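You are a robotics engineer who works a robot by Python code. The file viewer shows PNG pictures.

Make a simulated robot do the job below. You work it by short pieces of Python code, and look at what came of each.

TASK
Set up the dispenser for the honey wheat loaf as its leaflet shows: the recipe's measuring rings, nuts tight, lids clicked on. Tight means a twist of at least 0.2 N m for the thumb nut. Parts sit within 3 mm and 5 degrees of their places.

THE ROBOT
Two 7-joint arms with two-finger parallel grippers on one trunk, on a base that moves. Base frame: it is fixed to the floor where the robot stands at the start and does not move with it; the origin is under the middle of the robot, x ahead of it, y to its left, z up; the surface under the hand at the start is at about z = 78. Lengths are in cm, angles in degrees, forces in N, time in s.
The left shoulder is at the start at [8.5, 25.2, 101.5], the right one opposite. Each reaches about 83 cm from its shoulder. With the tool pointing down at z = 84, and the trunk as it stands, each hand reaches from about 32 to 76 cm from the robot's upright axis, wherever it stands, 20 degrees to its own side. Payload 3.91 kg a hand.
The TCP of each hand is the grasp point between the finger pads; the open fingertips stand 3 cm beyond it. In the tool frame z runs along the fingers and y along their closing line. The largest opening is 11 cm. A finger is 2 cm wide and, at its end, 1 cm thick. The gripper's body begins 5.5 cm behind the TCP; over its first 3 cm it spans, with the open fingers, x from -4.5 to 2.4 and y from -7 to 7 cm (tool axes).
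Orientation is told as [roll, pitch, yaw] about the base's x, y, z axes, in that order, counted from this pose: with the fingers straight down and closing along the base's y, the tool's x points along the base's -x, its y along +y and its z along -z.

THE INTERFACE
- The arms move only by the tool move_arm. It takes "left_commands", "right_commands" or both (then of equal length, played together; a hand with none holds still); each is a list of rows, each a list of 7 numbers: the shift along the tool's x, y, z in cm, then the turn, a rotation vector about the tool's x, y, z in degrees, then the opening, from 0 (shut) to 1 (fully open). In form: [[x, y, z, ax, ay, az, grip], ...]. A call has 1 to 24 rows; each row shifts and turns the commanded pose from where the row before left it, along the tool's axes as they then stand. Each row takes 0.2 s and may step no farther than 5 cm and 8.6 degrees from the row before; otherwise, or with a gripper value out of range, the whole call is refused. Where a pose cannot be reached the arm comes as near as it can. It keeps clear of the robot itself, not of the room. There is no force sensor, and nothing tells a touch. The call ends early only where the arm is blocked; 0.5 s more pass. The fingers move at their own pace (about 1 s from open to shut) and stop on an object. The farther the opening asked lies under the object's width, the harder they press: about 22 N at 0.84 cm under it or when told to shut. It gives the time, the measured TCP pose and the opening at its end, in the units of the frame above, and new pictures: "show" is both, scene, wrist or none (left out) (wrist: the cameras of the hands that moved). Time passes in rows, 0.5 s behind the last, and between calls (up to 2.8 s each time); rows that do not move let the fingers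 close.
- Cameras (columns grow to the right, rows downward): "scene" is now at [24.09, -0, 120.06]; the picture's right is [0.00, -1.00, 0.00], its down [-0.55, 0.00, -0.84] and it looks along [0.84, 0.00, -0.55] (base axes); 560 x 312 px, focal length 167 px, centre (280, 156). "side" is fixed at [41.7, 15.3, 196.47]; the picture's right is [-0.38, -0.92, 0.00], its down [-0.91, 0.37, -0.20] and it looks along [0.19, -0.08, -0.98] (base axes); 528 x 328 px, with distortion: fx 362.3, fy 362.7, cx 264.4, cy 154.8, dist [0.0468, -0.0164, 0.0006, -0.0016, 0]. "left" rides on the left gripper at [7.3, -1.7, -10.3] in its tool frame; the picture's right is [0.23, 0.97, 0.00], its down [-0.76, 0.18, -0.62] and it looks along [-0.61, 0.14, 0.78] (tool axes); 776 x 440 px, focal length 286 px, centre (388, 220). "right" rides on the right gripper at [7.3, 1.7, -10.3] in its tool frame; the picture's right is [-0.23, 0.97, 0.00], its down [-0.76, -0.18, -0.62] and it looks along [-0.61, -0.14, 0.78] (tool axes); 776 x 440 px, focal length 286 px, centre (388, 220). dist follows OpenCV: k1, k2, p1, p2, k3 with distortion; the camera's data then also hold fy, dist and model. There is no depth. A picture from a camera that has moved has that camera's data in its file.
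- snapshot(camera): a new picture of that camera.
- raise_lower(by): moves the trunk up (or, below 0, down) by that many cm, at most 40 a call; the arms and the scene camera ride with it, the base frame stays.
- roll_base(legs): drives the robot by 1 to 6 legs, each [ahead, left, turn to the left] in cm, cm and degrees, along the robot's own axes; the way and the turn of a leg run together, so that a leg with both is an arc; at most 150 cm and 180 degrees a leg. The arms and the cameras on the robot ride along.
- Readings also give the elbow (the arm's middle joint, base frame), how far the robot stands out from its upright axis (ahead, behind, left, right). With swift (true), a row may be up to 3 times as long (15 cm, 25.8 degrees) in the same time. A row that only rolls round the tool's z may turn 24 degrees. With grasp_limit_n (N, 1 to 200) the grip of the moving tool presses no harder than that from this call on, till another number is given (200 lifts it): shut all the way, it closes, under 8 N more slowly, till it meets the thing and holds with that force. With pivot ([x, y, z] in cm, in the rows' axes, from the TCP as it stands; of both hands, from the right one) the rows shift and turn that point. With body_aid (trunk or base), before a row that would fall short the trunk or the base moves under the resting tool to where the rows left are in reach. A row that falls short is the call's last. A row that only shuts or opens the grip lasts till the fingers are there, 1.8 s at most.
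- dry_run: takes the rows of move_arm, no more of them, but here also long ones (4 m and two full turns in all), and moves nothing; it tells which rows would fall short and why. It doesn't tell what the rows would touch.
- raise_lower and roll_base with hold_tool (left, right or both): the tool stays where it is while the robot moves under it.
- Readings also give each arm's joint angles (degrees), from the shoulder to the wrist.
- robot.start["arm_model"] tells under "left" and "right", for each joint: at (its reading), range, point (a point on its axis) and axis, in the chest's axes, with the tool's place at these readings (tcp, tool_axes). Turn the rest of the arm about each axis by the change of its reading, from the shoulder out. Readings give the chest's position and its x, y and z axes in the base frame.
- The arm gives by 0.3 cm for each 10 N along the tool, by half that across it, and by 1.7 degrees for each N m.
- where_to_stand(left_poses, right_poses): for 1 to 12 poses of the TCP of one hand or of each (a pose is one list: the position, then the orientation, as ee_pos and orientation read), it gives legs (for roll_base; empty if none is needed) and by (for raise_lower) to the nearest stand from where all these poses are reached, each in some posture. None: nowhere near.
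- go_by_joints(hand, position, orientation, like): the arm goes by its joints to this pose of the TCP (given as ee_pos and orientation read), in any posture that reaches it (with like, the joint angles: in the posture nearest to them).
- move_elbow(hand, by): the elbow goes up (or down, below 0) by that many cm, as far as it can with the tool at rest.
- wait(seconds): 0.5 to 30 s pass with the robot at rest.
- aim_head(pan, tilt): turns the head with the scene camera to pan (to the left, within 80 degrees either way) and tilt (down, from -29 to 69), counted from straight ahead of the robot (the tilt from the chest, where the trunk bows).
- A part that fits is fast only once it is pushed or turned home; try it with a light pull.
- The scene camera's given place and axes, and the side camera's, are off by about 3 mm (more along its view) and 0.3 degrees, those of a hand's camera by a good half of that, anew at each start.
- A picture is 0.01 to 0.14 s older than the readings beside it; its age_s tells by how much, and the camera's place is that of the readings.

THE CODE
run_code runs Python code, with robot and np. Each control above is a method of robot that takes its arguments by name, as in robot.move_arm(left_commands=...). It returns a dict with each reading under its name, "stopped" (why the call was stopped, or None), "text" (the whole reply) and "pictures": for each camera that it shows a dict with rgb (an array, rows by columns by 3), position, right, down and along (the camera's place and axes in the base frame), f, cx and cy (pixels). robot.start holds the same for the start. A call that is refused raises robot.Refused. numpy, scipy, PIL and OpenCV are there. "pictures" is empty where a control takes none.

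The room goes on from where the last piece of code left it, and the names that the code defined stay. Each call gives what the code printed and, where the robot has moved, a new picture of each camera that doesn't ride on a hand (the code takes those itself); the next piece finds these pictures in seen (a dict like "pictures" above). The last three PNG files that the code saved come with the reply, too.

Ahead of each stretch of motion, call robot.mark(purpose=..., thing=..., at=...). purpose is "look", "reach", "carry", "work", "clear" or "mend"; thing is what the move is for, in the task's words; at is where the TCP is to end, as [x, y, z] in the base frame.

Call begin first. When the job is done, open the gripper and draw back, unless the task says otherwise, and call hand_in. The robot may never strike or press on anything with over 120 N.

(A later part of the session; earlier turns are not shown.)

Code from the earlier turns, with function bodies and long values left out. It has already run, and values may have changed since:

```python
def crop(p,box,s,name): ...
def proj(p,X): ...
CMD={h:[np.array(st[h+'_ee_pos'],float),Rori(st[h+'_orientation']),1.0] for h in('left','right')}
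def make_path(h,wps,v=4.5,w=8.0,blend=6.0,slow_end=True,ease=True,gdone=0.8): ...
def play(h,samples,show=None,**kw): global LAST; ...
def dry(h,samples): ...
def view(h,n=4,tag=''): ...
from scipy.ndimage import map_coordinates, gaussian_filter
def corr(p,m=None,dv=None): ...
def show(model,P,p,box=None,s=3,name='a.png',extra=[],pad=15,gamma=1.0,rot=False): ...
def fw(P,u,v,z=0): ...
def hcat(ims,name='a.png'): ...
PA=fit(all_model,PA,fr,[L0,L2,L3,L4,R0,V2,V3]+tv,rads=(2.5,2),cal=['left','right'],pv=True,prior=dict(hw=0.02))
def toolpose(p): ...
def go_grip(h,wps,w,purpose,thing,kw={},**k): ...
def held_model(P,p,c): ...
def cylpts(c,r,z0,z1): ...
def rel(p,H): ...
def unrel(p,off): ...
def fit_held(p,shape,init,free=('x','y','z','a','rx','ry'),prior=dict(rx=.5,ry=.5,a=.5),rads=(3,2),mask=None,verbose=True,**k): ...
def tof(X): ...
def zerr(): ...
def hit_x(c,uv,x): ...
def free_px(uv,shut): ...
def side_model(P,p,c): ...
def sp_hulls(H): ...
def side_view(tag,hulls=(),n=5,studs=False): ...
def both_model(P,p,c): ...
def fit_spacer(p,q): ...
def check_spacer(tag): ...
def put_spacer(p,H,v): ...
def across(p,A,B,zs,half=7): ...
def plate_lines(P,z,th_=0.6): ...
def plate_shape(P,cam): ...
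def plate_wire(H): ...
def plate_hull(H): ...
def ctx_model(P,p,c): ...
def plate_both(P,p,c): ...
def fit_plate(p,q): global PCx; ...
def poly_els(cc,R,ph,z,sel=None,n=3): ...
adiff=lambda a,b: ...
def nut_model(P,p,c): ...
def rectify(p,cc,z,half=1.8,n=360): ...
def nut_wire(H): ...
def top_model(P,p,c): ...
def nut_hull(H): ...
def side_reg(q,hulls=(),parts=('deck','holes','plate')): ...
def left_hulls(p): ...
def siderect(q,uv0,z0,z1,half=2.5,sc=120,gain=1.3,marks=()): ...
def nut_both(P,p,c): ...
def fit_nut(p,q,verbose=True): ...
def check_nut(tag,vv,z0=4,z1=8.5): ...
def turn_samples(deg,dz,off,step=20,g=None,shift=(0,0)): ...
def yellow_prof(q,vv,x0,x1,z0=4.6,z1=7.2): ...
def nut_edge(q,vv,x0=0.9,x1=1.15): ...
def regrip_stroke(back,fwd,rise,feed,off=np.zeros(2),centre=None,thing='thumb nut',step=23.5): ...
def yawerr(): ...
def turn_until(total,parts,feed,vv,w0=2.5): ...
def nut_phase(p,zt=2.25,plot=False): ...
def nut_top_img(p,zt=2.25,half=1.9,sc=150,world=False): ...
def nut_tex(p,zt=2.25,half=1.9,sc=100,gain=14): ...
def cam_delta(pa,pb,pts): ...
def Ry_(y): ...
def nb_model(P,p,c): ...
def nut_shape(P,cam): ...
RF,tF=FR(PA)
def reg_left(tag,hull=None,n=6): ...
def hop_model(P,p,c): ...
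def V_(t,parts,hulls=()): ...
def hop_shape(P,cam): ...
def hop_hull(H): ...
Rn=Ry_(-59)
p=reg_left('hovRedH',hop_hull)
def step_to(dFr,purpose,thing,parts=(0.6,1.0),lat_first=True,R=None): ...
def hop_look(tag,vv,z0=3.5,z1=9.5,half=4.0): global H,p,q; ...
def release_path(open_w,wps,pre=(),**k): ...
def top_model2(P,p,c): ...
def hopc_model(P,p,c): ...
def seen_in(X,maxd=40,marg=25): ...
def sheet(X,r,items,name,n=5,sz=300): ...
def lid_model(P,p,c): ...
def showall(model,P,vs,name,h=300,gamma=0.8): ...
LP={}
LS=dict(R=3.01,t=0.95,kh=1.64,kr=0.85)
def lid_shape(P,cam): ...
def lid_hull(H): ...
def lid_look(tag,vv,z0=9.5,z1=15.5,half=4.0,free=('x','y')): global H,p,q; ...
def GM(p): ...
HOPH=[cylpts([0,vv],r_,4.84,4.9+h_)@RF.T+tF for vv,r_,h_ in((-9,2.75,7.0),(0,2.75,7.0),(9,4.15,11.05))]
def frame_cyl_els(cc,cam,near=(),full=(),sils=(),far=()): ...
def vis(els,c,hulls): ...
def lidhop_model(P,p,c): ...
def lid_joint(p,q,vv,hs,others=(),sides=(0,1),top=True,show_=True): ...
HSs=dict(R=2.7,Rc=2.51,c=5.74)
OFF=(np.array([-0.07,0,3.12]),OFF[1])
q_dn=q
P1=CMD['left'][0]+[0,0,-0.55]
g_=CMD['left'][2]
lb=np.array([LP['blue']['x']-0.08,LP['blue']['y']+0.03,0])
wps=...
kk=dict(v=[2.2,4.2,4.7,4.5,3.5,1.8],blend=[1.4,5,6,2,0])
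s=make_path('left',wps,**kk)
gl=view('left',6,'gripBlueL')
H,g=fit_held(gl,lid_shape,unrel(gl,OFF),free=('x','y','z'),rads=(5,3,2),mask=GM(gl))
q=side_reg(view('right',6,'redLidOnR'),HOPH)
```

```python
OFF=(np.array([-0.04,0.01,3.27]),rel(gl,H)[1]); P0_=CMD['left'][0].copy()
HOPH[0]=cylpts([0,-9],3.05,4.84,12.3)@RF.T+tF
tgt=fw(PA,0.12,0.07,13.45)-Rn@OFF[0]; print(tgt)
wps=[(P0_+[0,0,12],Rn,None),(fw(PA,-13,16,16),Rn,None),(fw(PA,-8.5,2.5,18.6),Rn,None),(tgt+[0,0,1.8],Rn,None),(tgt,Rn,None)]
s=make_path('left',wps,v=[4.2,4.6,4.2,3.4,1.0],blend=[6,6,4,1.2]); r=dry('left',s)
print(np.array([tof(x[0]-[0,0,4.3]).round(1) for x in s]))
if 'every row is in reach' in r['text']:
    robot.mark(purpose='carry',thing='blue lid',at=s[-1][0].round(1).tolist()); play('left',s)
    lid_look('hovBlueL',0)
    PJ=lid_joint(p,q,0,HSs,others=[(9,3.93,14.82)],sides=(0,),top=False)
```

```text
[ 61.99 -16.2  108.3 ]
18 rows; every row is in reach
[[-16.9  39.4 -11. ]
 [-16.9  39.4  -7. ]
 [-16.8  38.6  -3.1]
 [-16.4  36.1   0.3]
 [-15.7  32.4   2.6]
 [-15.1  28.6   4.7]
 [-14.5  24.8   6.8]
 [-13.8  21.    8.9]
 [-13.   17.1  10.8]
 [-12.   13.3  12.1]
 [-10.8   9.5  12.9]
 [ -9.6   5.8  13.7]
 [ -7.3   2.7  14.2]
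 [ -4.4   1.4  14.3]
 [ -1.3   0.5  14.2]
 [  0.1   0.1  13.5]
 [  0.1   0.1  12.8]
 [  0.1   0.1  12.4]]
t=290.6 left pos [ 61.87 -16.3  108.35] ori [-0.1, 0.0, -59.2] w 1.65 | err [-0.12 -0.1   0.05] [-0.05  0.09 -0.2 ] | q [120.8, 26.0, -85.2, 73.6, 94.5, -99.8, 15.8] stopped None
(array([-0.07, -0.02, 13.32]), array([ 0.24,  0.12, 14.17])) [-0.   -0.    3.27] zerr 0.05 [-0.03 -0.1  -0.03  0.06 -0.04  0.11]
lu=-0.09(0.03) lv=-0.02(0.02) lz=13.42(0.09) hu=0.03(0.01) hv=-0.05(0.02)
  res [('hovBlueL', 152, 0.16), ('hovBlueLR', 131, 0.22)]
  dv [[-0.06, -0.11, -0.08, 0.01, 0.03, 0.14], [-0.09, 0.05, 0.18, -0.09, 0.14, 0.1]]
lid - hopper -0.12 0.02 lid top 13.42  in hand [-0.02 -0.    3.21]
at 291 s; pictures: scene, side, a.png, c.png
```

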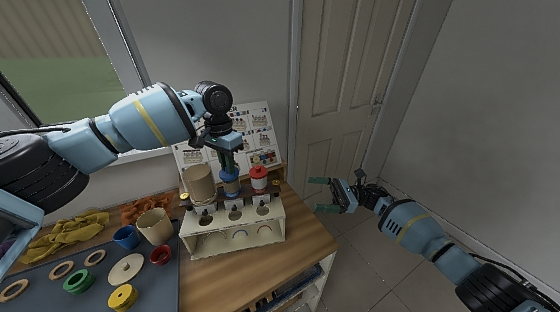

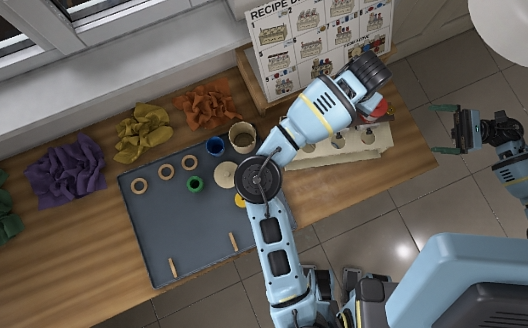

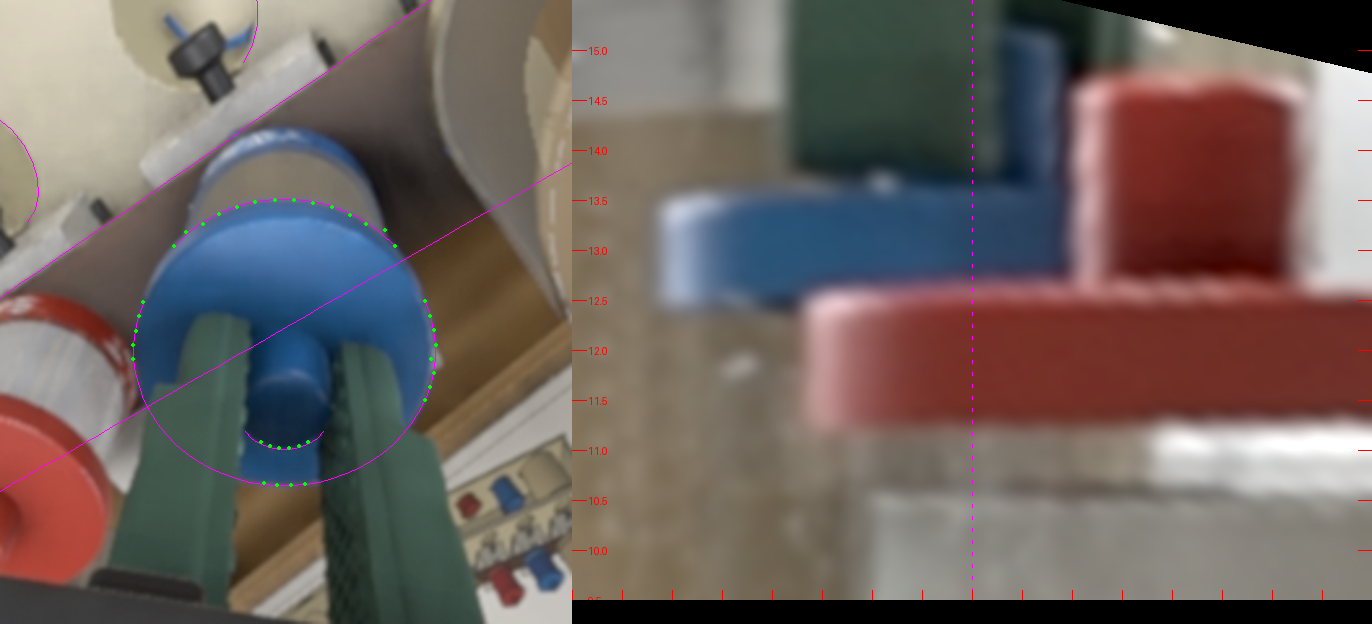

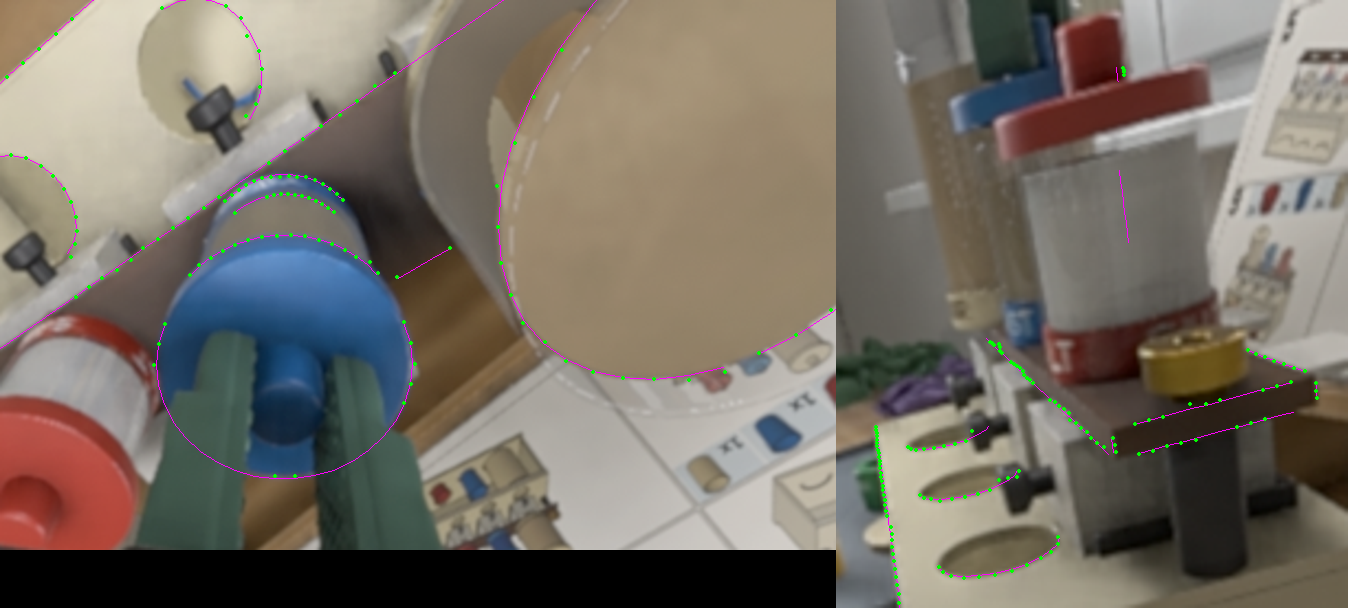

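```python
PJ=lid_joint(p,q,0,HSs,others=[(9,3.93,14.82)],sides=(1,),top=False,show_=False)
du,dv_=PJ['hu']-PJ['lu'],PJ['hv']-PJ['lv']; print(du,dv_)
assert abs(du)<0.25 and abs(dv_)<0.2
step_to([du,dv_,12.45-PJ['lz']],'carry','blue lid',parts=(0.25,0.55,0.85,1.0))
lid_look('onBlueL',0)
PJ=lid_joint(p,q,0,HSs,others=[(9,3.93,14.82)],sides=(1,),top=False,show_=False)
```

```text
lu=-0.09(0.02) lv=-0.02(0.02) lz=13.45(0.07) hu=0.03(0.01) hv=-0.05(0.02)
  res [('hovBlueL', 152, 0.15), ('hovBlueLR', 146, 0.21)]
  dv [[-0.06, -0.11, -0.08, 0.0, 0.04, 0.14], [-0.09, 0.05, 0.18, -0.09, 0.14, 0.1]]
lid - hopper -0.13 0.02 lid top 13.45  in hand [-0.01 -0.01  3.19]
0.12535611611910336 -0.024923562982470122
t=291.7 left pos [ 62.04 -16.36 107.3 ] ori [-0.1, 0.0, -59.2] w 1.65 | err [-0.07 -0.1  -0.  ] [-0.05  0.09 -0.2 ] | q [119.8, 26.0, -85.4, 73.6, 93.8, -99.0, 15.7] stopped None
(array([ 0.06, -0.07, 12.32]), array([ 0.29,  0.05, 14.14])) [-0.    0.01  3.27] zerr -0.0 [-0.09 -0.12 -0.14  0.12 -0.1   0.11]
lu=0.05(0.02) lv=-0.08(0.02) lz=12.38(0.07) hu=0.02(0.01) hv=-0.06(0.02)
  res [('onBlueL', 152, 0.16), ('onBlueLR', 143, 0.22)]
  dv [[-0.12, -0.15, -0.2, 0.02, -0.01, 0.14], [-0.09, 0.05, 0.19, -0.09, 0.13, 0.12]]
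lid - hopper 0.02 -0.02 lid top 12.38  in hand [-0.03  0.    3.25]
at 292 s; pictures: scene, side, a.png
```

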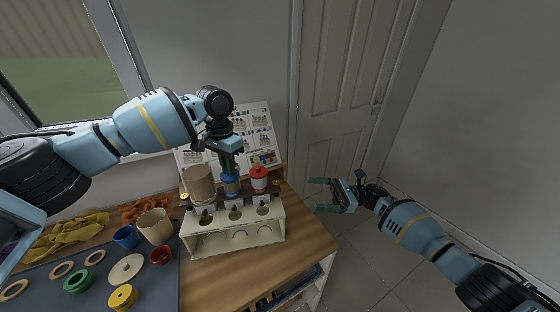

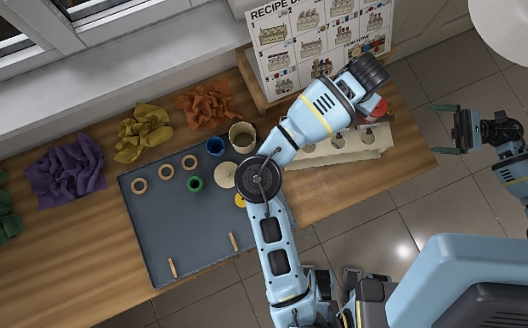

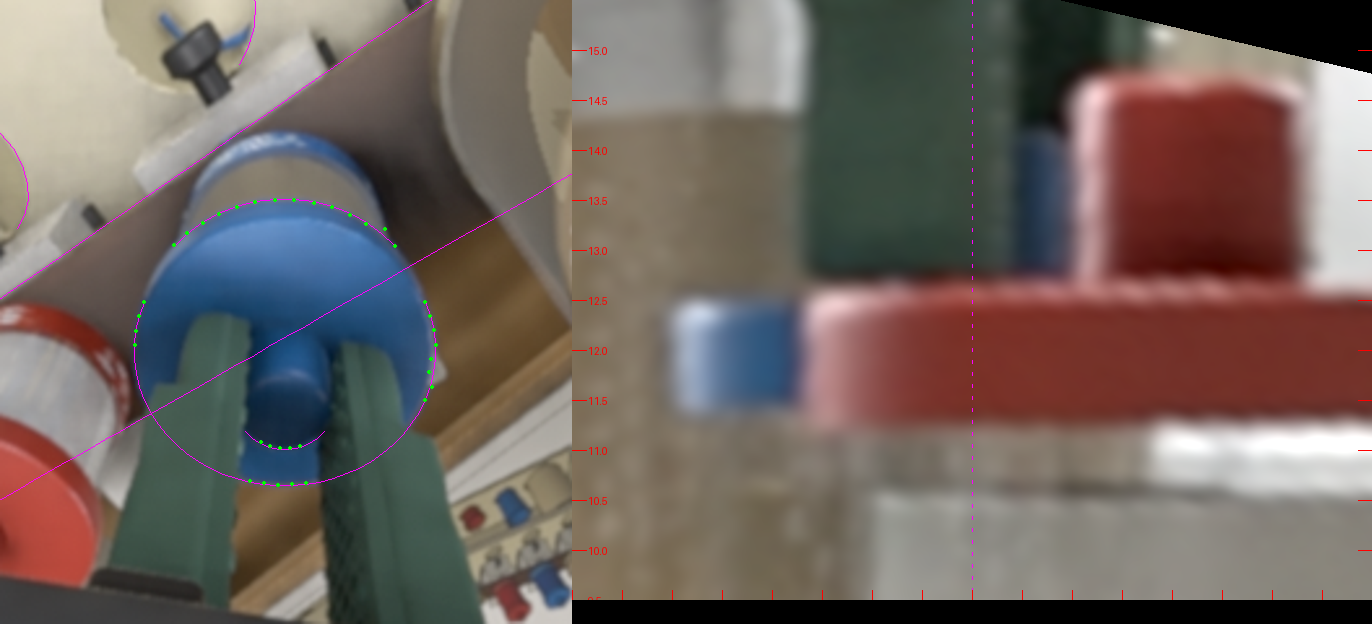

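```python
step_to([0,0,-1.3],'work','blue lid',parts=(0.3,0.65,1.0))
lid_look('dnBlueL',0); q_dn=q
assert zerr()>0.7
step_to([0,0,1.32],'work','blue lid',parts=(0.6,1.0))
lid_look('pullBlueL',0)
hcat([siderect(q_dn,(0,0),4,13.5,half=4,sc=80),siderect(q,(0,0),4,13.5,half=4,sc=80)],'a.png')
```

```text
t=292.5 left pos [ 61.98 -16.32 106.89] ori [0.0, -0.4, -59.1] w 1.65 | err [-0.13 -0.06  0.89] [-0.34 -0.21 -0.1 ] | q [119.3, 26.2, -85.2, 74.1, 93.2, -98.5, 15.9] stopped None
(array([ 0.01, -0.07, 12.1 ]), array([-0.  , -0.32, 14.21])) [-0.   -0.    3.27] zerr 0.89 [-0.   -0.07 -0.09  0.08 -0.03  0.11]
t=293.4 left pos [ 62.01 -16.24 107.28] ori [-0.2, -0.1, -59.1] w 1.65 | err [-0.1   0.02 -0.04] [-0.19  0.12 -0.1 ] | q [119.6, 26.2, -84.8, 73.8, 93.6, -99.2, 15.6] stopped None
(array([ 0.33,  0.09, 12.41]), array([ 0.11,  0.09, 14.25])) [-0.    0.01  3.27] zerr -0.04 [ 0.02  0.03 -0.06 -0.   -0.02  0.01]
at 293 s; pictures: scene, side, a.png
```

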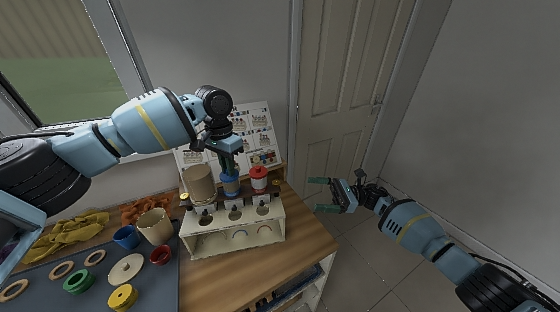

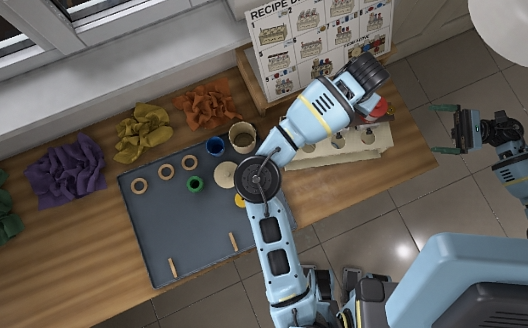

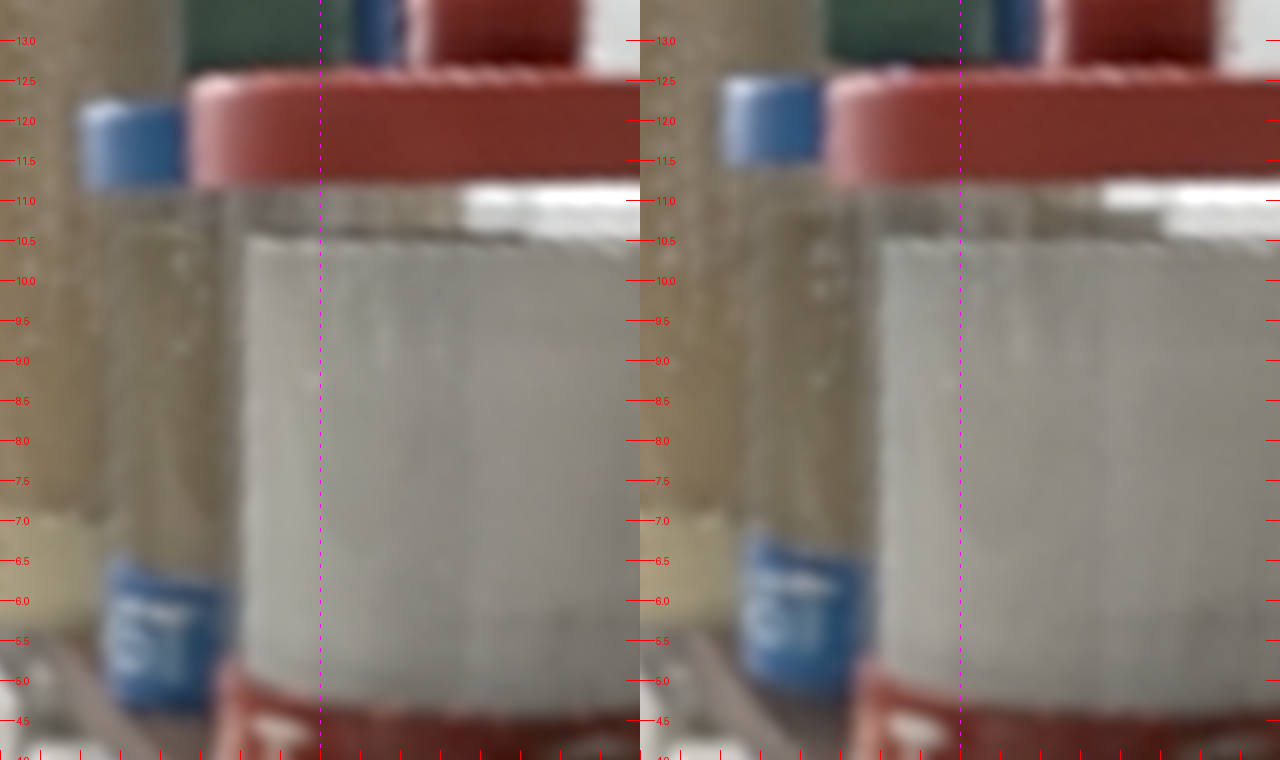

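```python
P1=CMD['left'][0]+[0,0,-0.5]; g_=CMD['left'][2]
robot.mark(purpose='clear',thing='blue lid',at=P1.round(1).tolist()); play('left',[(P1,Rn,g_),(P1,Rn,g_),(P1,Rn,3.0/11)])
lc=np.array([LP['cream']['x']-0.14,LP['cream']['y']+0.07,0])
wps=[(np.array([P1[0],P1[1],111.0]),Rn,None),(fw(PA,-10,5,19.2),Rn,None),(lc+[-2.5,-8,104],Rn,None),(lc+[0,0,92],Rn,None),(lc+[0,0,86],Rn,None),(lc+[0,0,82.52],Rn,None)]
kk=dict(v=[2.2,4.2,4.7,4.5,3.5,1.8],blend=[1.4,4,6,3,0])
s=make_path('left',wps,**kk); r=dry('left',s)
print(np.array([tof(x[0]-[0,0,3]).round(1) for x in s]))
go_grip('left',wps,0.5,'reach','cream lid',**kk)
gl=view('left',6,'gripCreamL'); LS['R']=4.41
H,g=fit_held(gl,lid_shape,unrel(gl,OFF),free=('x','y','z'),rads=(5,3,2),mask=GM(gl)); print(rel(gl,H)[0],toolpose(gl)[0])
show(held_model,H,g,(150,20,626,300),2.6,'a.png',gamma=0.9)
HOPH[1]=cylpts([0,0],3.05,4.84,12.3)@RF.T+tF
q=side_reg(view('right',6,'blueLidOnR'),HOPH); siderect(q,(0,0),4,14,half=4,sc=70).save('b.png')
```

```text
t=294.2 left pos [ 62.06 -16.06 106.79] ori [0.1, -0.1, -59.2] w 3.04 | err [-0.05  0.2  -0.03] [-0.03 -0.14 -0.2 ] | q [119.1, 26.5, -84.9, 74.5, 93.2, -98.7, 16.0] stopped None
18 rows; every row is in reach
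[[  0.2   0.1  13.4]
 [  0.2   0.1  15.5]
 [ -2.4   1.3  16.4]
 [ -6.    3.1  16.3]
 [ -9.1   5.5  15.9]
 [ -9.9   9.6  14.7]
 [ -9.8  13.8  13.4]
 [ -9.6  18.1  12. ]
 [ -9.5  22.3  10.6]
 [ -9.4  26.1   8.4]
 [ -9.3  29.1   5.4]
 [ -9.1  31.6   1.9]
 [ -9.   33.9  -1.6]
 [ -9.   34.7  -5.1]
 [ -9.   34.7  -8.4]
 [ -9.   34.7 -10.2]
 [ -9.   34.7 -11.5]
 [ -9.   34.7 -12.1]]
t=298.8 left pos [61.75 19.47 82.55] ori [0.0, 0.0, -59.1] w 1.68 | err [ 0.01 -0.1   0.03] [ 0.   0.  -0.1] | q [96.6, 76.6, -97.7, 98.3, 82.3, -67.0, -9.0] stopped None
x=61.84(0.01) y=19.49(0.01) z=79.30(0.02)
  res [('gripCreamL', 41, 0.19)]
[-0.08  0.    3.11] [61.8  19.57 82.41]
at 299 s; pictures: scene, side, a.png, b.png
```

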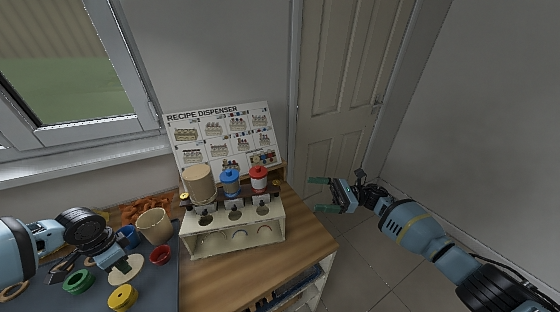

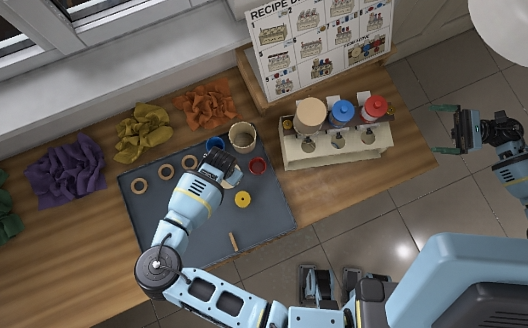

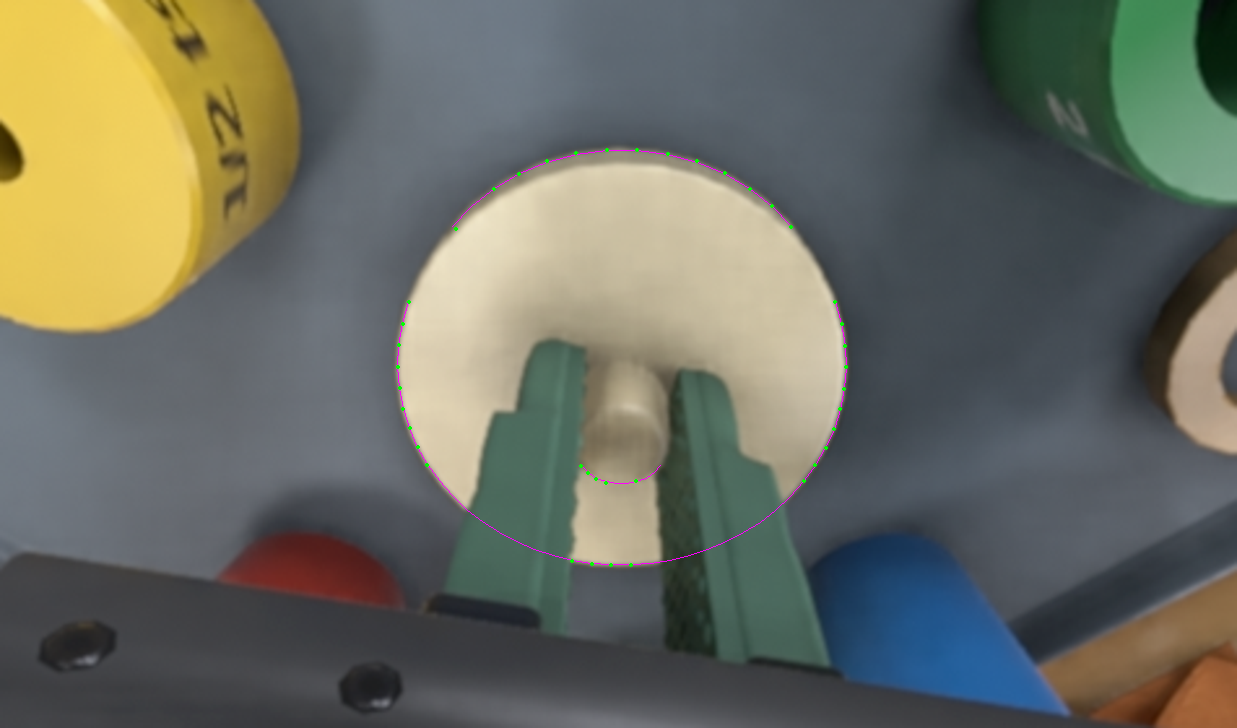

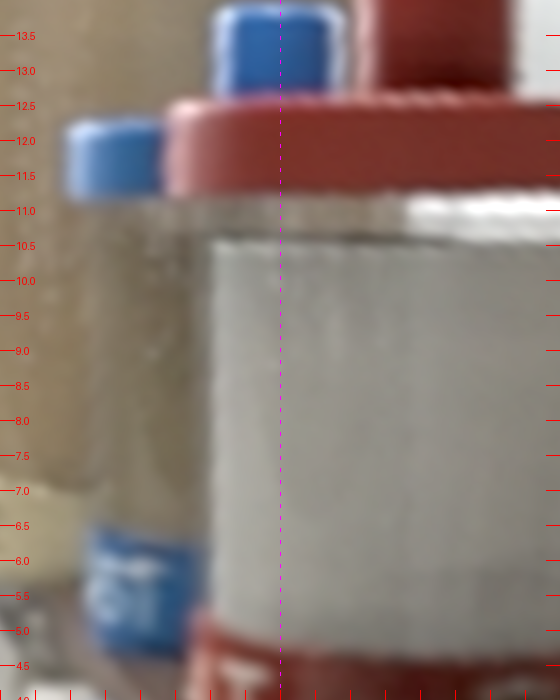

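```python
OFF=(np.array([-0.08,0.0,3.09]),rel(gl,H)[1]); P0_=CMD['left'][0].copy()
tgt=fw(PA,0.05,9.05,17.6)-Rn@OFF[0]; print(tgt)
wps=[(P0_+[0,0,20],Rn,None),(fw(PA,-3.5,21,22.0),Rn,None),(tgt+[0,0,1.3],Rn,None),(tgt,Rn,None)]
s=make_path('left',wps,v=[4.2,4.2,3.2,0.9],blend=[7,4,1.0]); r=dry('left',s)
print(np.array([tof(x[0]-[0,0,4.15]).round(1) for x in s]))
HSc=dict(R=4.13,Rc=3.93,c=9.92)
if 'every row is in reach' in r['text']:
    robot.mark(purpose='carry',thing='cream lid',at=s[-1][0].round(1).tolist()); play('left',s)
    lid_look('hovCreamL',9,z0=12.5,z1=19,half=5.5)
    PJ=lid_joint(p,q,9,HSc,others=[],sides=(1,),top=False)
```

```text
[ 64.12  -7.44 112.27]
16 rows; every row is in reach
[[ -9.   34.7 -11. ]
 [ -9.   34.7  -7. ]
 [ -9.   34.7  -3. ]
 [ -9.   34.7   1. ]
 [ -8.6  33.9   5. ]
 [ -7.9  32.    8.4]
 [ -6.8  29.3  11.2]
 [ -5.6  26.3  13.6]
 [ -4.4  23.3  16. ]
 [ -3.3  20.1  17.5]
 [ -2.4  17.2  17.8]
 [ -1.5  14.2  17.8]
 [ -0.7  11.3  17.8]
 [ -0.    9.2  17.5]
 [ -0.    9.1  16.8]
 [ -0.    9.1  16.5]]
t=302.4 left pos [ 64.15  -7.54 112.  ] ori [0.1, -0.1, -59.2] w 1.65 | err [ 0.03 -0.1  -0.27] [-0.03 -0.14 -0.2 ] | q [124.7, 37.9, -85.3, 79.3, 97.2, -103.4, 10.1] stopped None
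(array([-0.03,  8.95, 17.49]), array([ 0.13,  0.  , 14.26])) [-0.07 -0.    3.09] zerr -0.27 [-0.05 -0.06 -0.06 -0.02 -0.06  0.03]
lu=-0.03(0.03) lv=8.93(0.03) lz=17.45(0.05) hu=0.07(0.02) hv=9.00(0.03)
  res [('hovCreamL', 151, 0.14), ('hovCreamLR', 143, 0.18)]
  dv [[-0.07, -0.09, -0.06, -0.08, -0.05, 0.04], [-0.16, -0.03, 0.08, -0.06, 0.1, 0.04]]
lid - hopper -0.1 -0.07 lid top 17.45  in hand [-0.09 -0.    3.11]
at 302 s; pictures: scene, side, a.png, c.png
```

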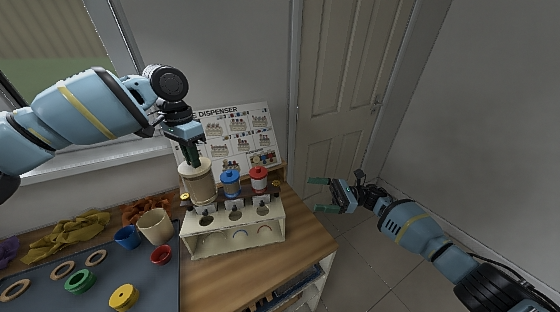

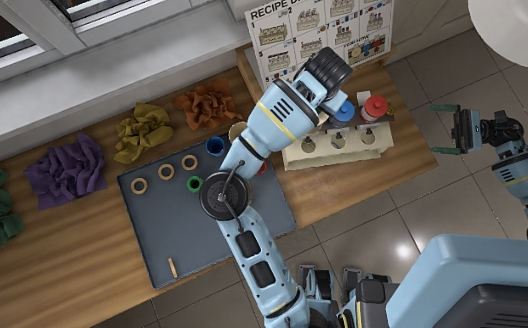

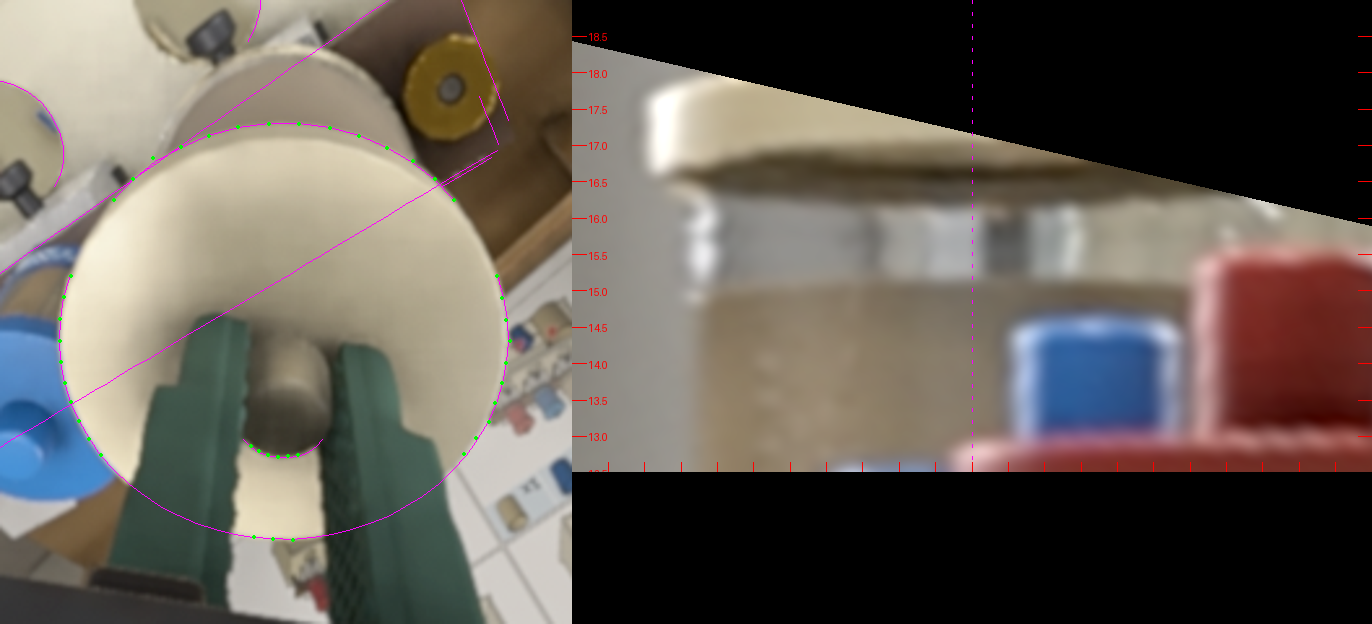

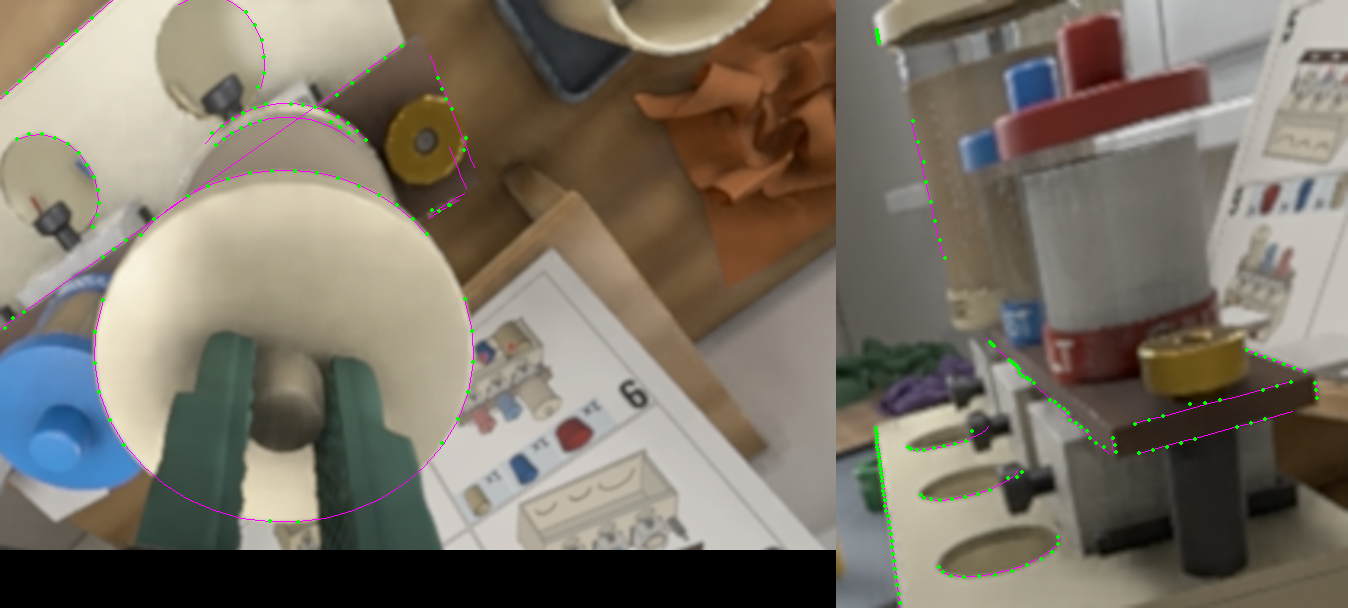

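```python
step_to([0.10,0.07,-0.95],'carry','cream lid',parts=(0.15,0.5,0.8,1.0))
lid_look('onCreamL',9,z0=12.5,z1=19,half=5.5)
PJ=lid_joint(p,q,9,HSc,others=[],sides=(1,),top=False,show_=False)
```

```text
t=303.5 left pos [ 64.23  -7.51 111.66] ori [-0.4, -0.4, -59.3] w 1.63 | err [-0.01 -0.11  0.34] [-0.55  0.14 -0.3 ] | q [123.9, 38.2, -85.1, 79.4, 97.0, -102.7, 9.9] stopped None
(array([ 0.04,  9.02, 16.92]), array([-0.34,  0.11, 14.26])) [-0.08 -0.01  3.09] zerr 0.34 [ 0.05 -0.12 -0.12  0.06  0.01  0.08]
lu=0.04(0.02) lv=9.01(0.03) lz=16.92(0.05) hu=0.07(0.02) hv=8.98(0.02)
  res [('onCreamL', 151, 0.15), ('onCreamLR', 142, 0.2)]
  dv [[0.04, -0.15, -0.13, -0.0, 0.01, 0.1], [-0.16, -0.03, 0.1, -0.07, 0.09, 0.02]]
lid - hopper -0.03 0.03 lid top 16.92  in hand [-0.1  -0.01  3.09]
at 303 s; pictures: scene, side, a.png
```

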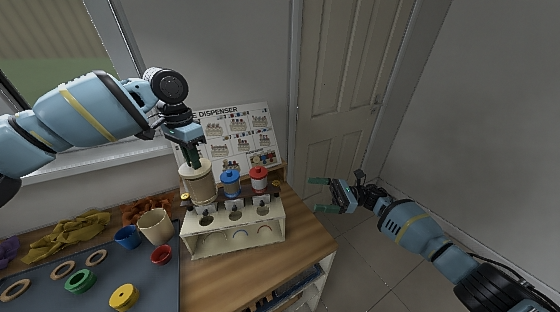

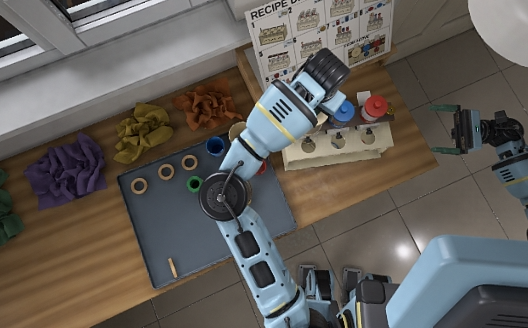

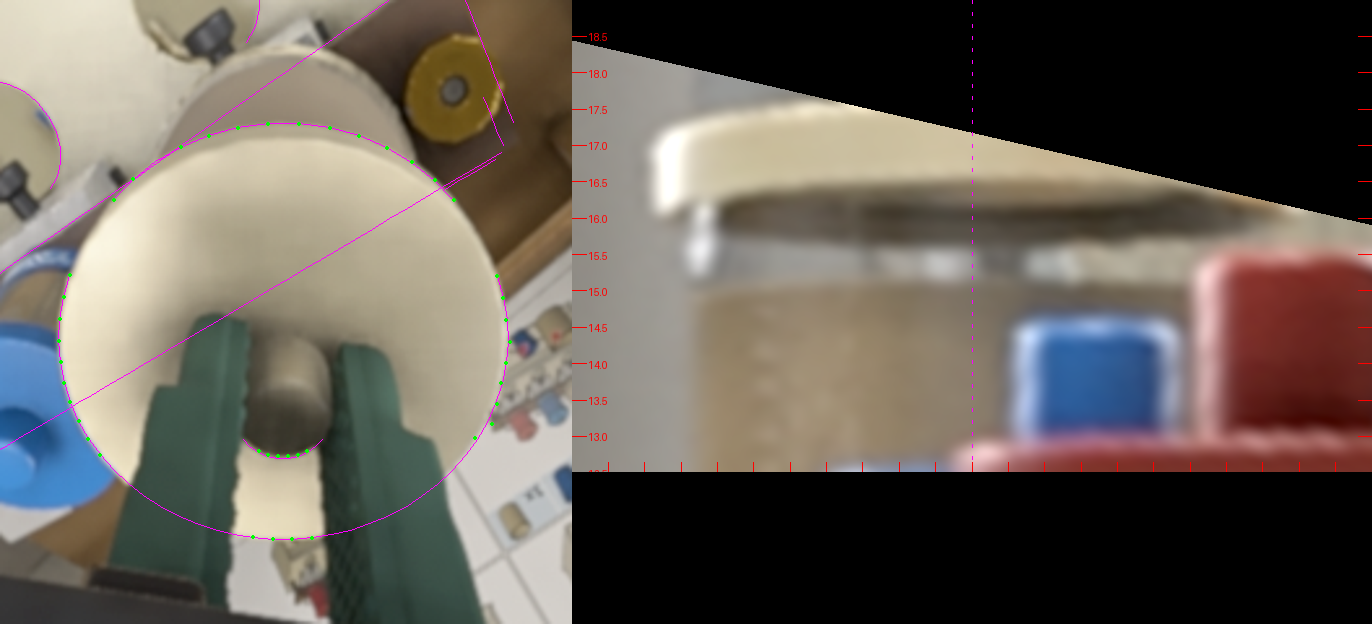

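```python
def side_prof(q,uv0,z0,z1,x0,x1):
    c=corr(q); P0=fw(PA,*uv0); d=P0-c['position']; n=np.cross(d,[0,0,1]); n/=np.linalg.norm(n)
    xs=np.arange(x0,x1,0.01); zs=np.linspace(z0,z1,25)
    X=P0+xs[None,:,None]*n+zs[:,None,None]*np.array([0,0,1.]); uv=proj(c,X.reshape(-1,3))-0.5
    im=np.stack([map_coordinates(q['rgb'][...,k].astype(float),[uv[:,1],uv[:,0]],order=3) for k in range(3)],-1).reshape(len(zs),len(xs),3).mean(0)
    return xs,im
qq=side_reg(view('right',20,'onCreamLR2'),left_hulls(p)+HOPH); print(qq['dv'])
for nm,z0,z1 in (('lid',16.35,16.9),('glass',15.2,15.8),('top',13.6,14.6),('mid',10,12),('low',7.3,9),('band',5.2,6.2)):
    xs,im=side_prof(qq,(0,9),z0,z1,-4.9,-3.3); print(nm,'R-B',np.round((im[::10,0]-im[::10,2])).astype(int),'\n   G',np.round(im[::10,1]).astype(int))
print(xs[::10])
hcat([siderect(qq,(0,9),4,18.5,half=5.5,sc=65),crop(p,(270,20,510,270),3.7,'x.png')],'a.png')
```

```text
[-0.2  -0.03  0.09 -0.06  0.15  0.07]
lid R-B [ 8  8  8  9  9 10 11 13 15 18 22 25 28 30 32 33 34] 
   G [ 97  98  98  96 105 136 178 202 198 178 158 146 141 139 137 135 133]
glass R-B [8 8 8 8 8 8 8 8 7 5 3 1 0 1 3 4 6] 
   G [ 96  97  98  99 100 101 102 102 101 107 126 149 150 123  93  79  79]
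top R-B [ 9  8  9  9  8  8  8  8  9 11 15 21 27 31 33 35 35] 
   G [ 95  96  97  98  98  99 100 101 101 101  97  92  86  84  82  81  80]
mid R-B [ 8  8  8  8  7  7  7  7  8 11 15 21 28 33 36 37 37] 
   G [101 102 102 103 104 105 105 106 105 104 100  94  90  88  86  84  83]
low R-B [ 8  7  8  8  7  7  7  7  9 12 16 22 28 32 35 37 37] 
   G [85 85 86 86 86 87 87 88 89 90 90 89 88 87 86 85 85]
band R-B [ 8  8  8  7  8  8 10 13 17 22 26 29 31 33 34 35 35] 
   G [ 85  86  86  87  87  88  88  91  95  99  98  95  92  92  93  97 102]
[-4.9 -4.8 -4.7 -4.6 -4.5 -4.4 -4.3 -4.2 -4.1 -4.  -3.9 -3.8 -3.7 -3.6 -3.5 -3.4 -3.3]
at 303 s; pictures: x.png, a.png
```

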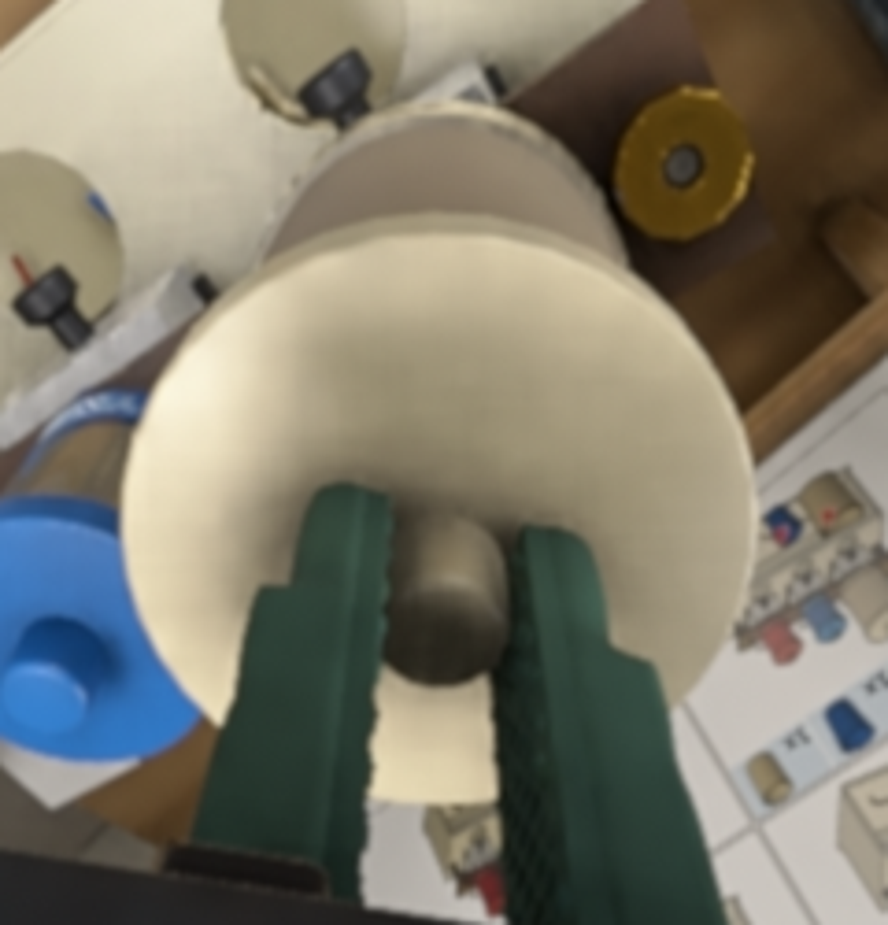

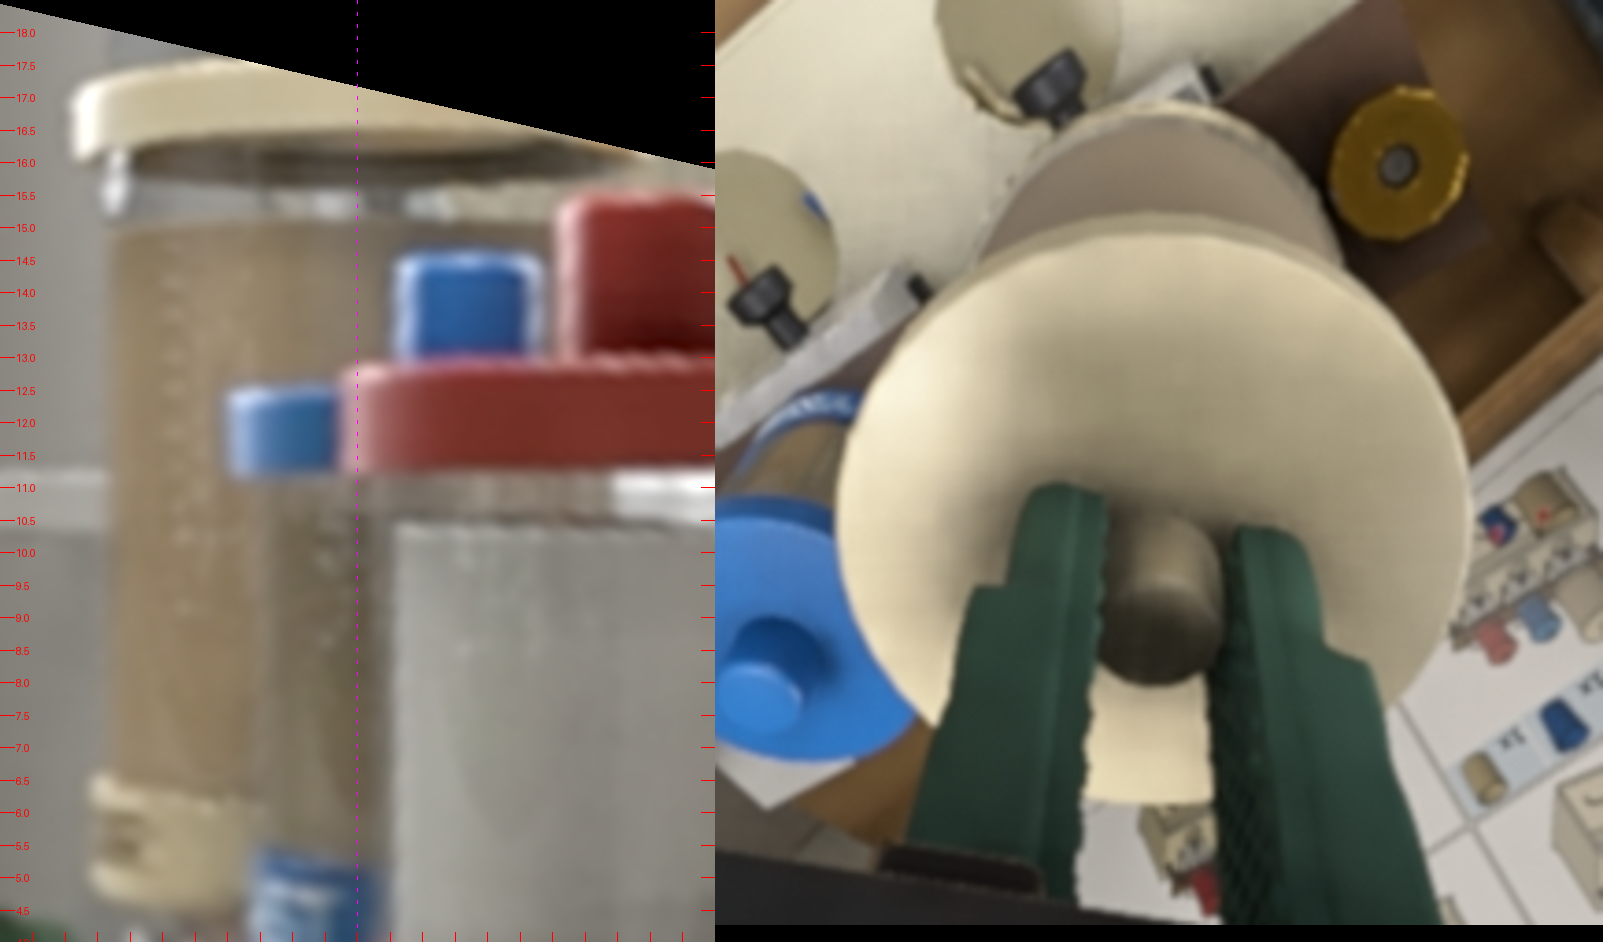

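```python
P1=CMD['left'][0].copy(); g_=CMD['left'][2]
def dd(u,v,z): return (P1+RF@np.array([u,v,z]),Rn,g_)
s=[dd(0,0,0.42),dd(-0.02,-0.06,0.42),dd(-0.03,-0.12,0.40),dd(-0.03,-0.12,0.2),dd(-0.03,-0.11,0.0)]
robot.mark(purpose='mend',thing='cream lid',at=s[-1][0].round(1).tolist()); play('left',s)
lid_look('onCreamL2',9,z0=12.5,z1=19,half=5.5)
PJ=lid_joint(p,q,9,HSc,others=[],sides=(1,),top=False,show_=False)
```

```text
t=304.9 left pos [ 64.24  -7.57 111.29] ori [0.1, -0.1, -59.3] w 1.67 | err [ 0.06 -0.07 -0.03] [-0.03 -0.14 -0.3 ] | q [123.7, 38.1, -85.3, 79.8, 96.6, -102.7, 10.3] stopped None
(array([ 0.  ,  8.95, 16.65]), array([ 0.12, -0.07, 14.22])) [-0.08 -0.01  3.09] zerr -0.03 [ 0.09 -0.08 -0.08  0.02  0.09  0.03]
lu=0.01(0.02) lv=8.93(0.03) lz=16.62(0.05) hu=0.07(0.02) hv=9.00(0.02)
  res [('onCreamL2', 155, 0.15), ('onCreamL2R', 145, 0.18)]
  dv [[0.07, -0.1, -0.08, -0.01, 0.09, 0.05], [-0.15, -0.03, 0.1, -0.06, 0.1, 0.01]]
lid - hopper -0.06 -0.07 lid top 16.62  in hand [-0.1  -0.01  3.11]
at 305 s; pictures: scene, side, a.png
```

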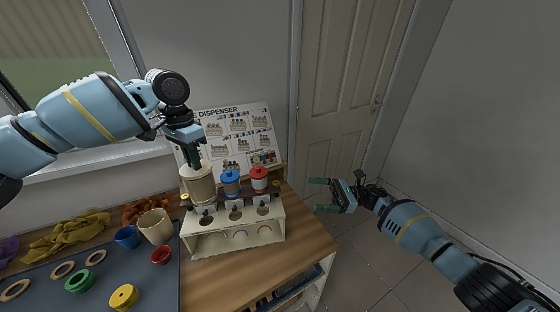

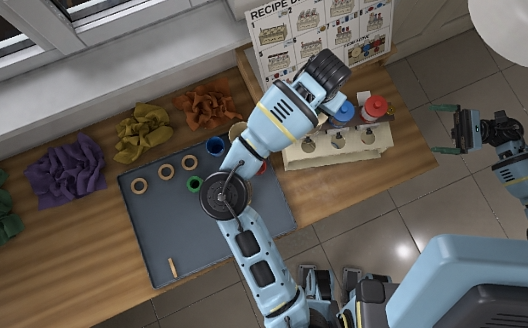

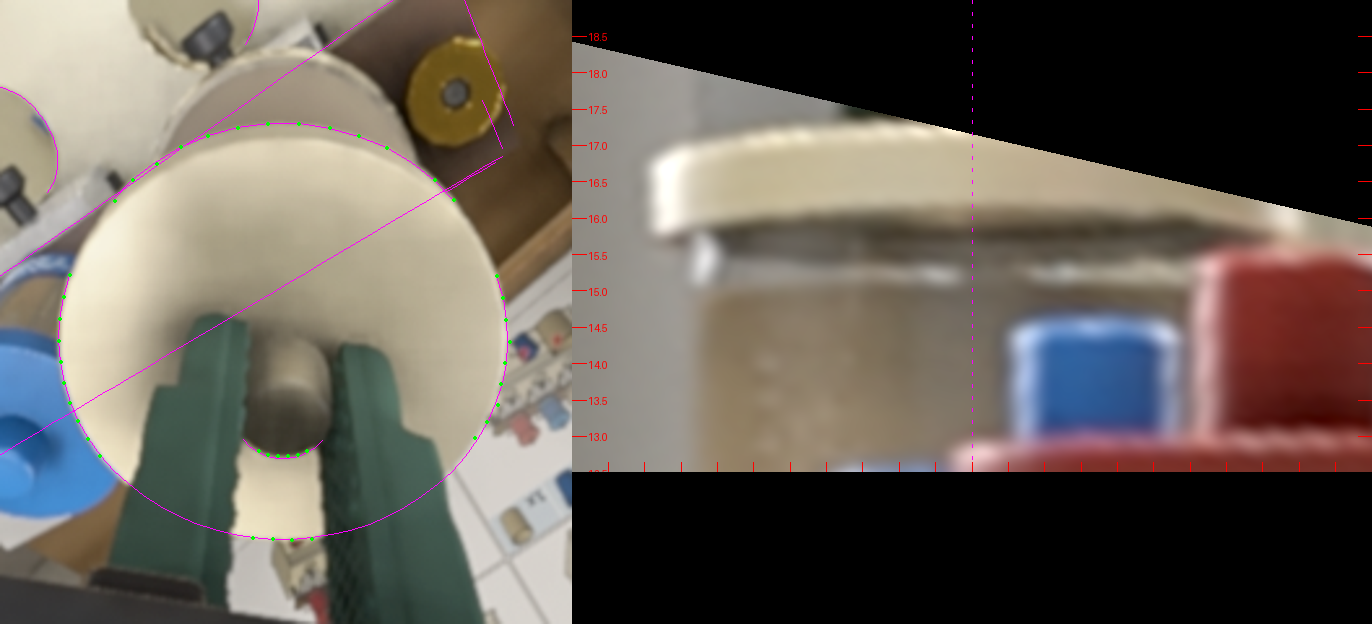

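```python
step_to([0.01,0.01,-1.45],'work','cream lid',parts=(0.3,0.65,1.0))
lid_look('dnCreamL',9,z0=12.5,z1=19,half=5.5); q_dn=q
PJ=lid_joint(p,q,9,HSc,others=[],sides=(1,),top=False,show_=False)
```

```text
t=305.9 left pos [ 64.21  -7.56 111.11] ori [0.2, -0.6, -59.2] w 1.67 | err [ 0.02 -0.07  1.24] [-0.41 -0.48 -0.2 ] | q [123.1, 38.3, -85.1, 79.9, 96.0, -102.2, 10.2] stopped None
(array([-0.  ,  8.99, 16.37]), array([-0.04, -0.5 , 14.26])) [-0.07 -0.    3.09] zerr 1.24 [ 0.01 -0.08  0.02 -0.02  0.02  0.07]
lu=0.01(0.02) lv=8.97(0.03) lz=16.35(0.05) hu=0.07(0.02) hv=9.00(0.02)
  res [('dnCreamL', 152, 0.19), ('dnCreamLR', 144, 0.19)]
  dv [[0.0, -0.09, 0.02, -0.04, 0.02, 0.09], [-0.18, -0.02, 0.06, -0.06, 0.03, -0.04]]
lid - hopper -0.05 -0.03 lid top 16.35  in hand [-0.09  0.    3.11]
at 306 s; pictures: scene, side, a.png
```

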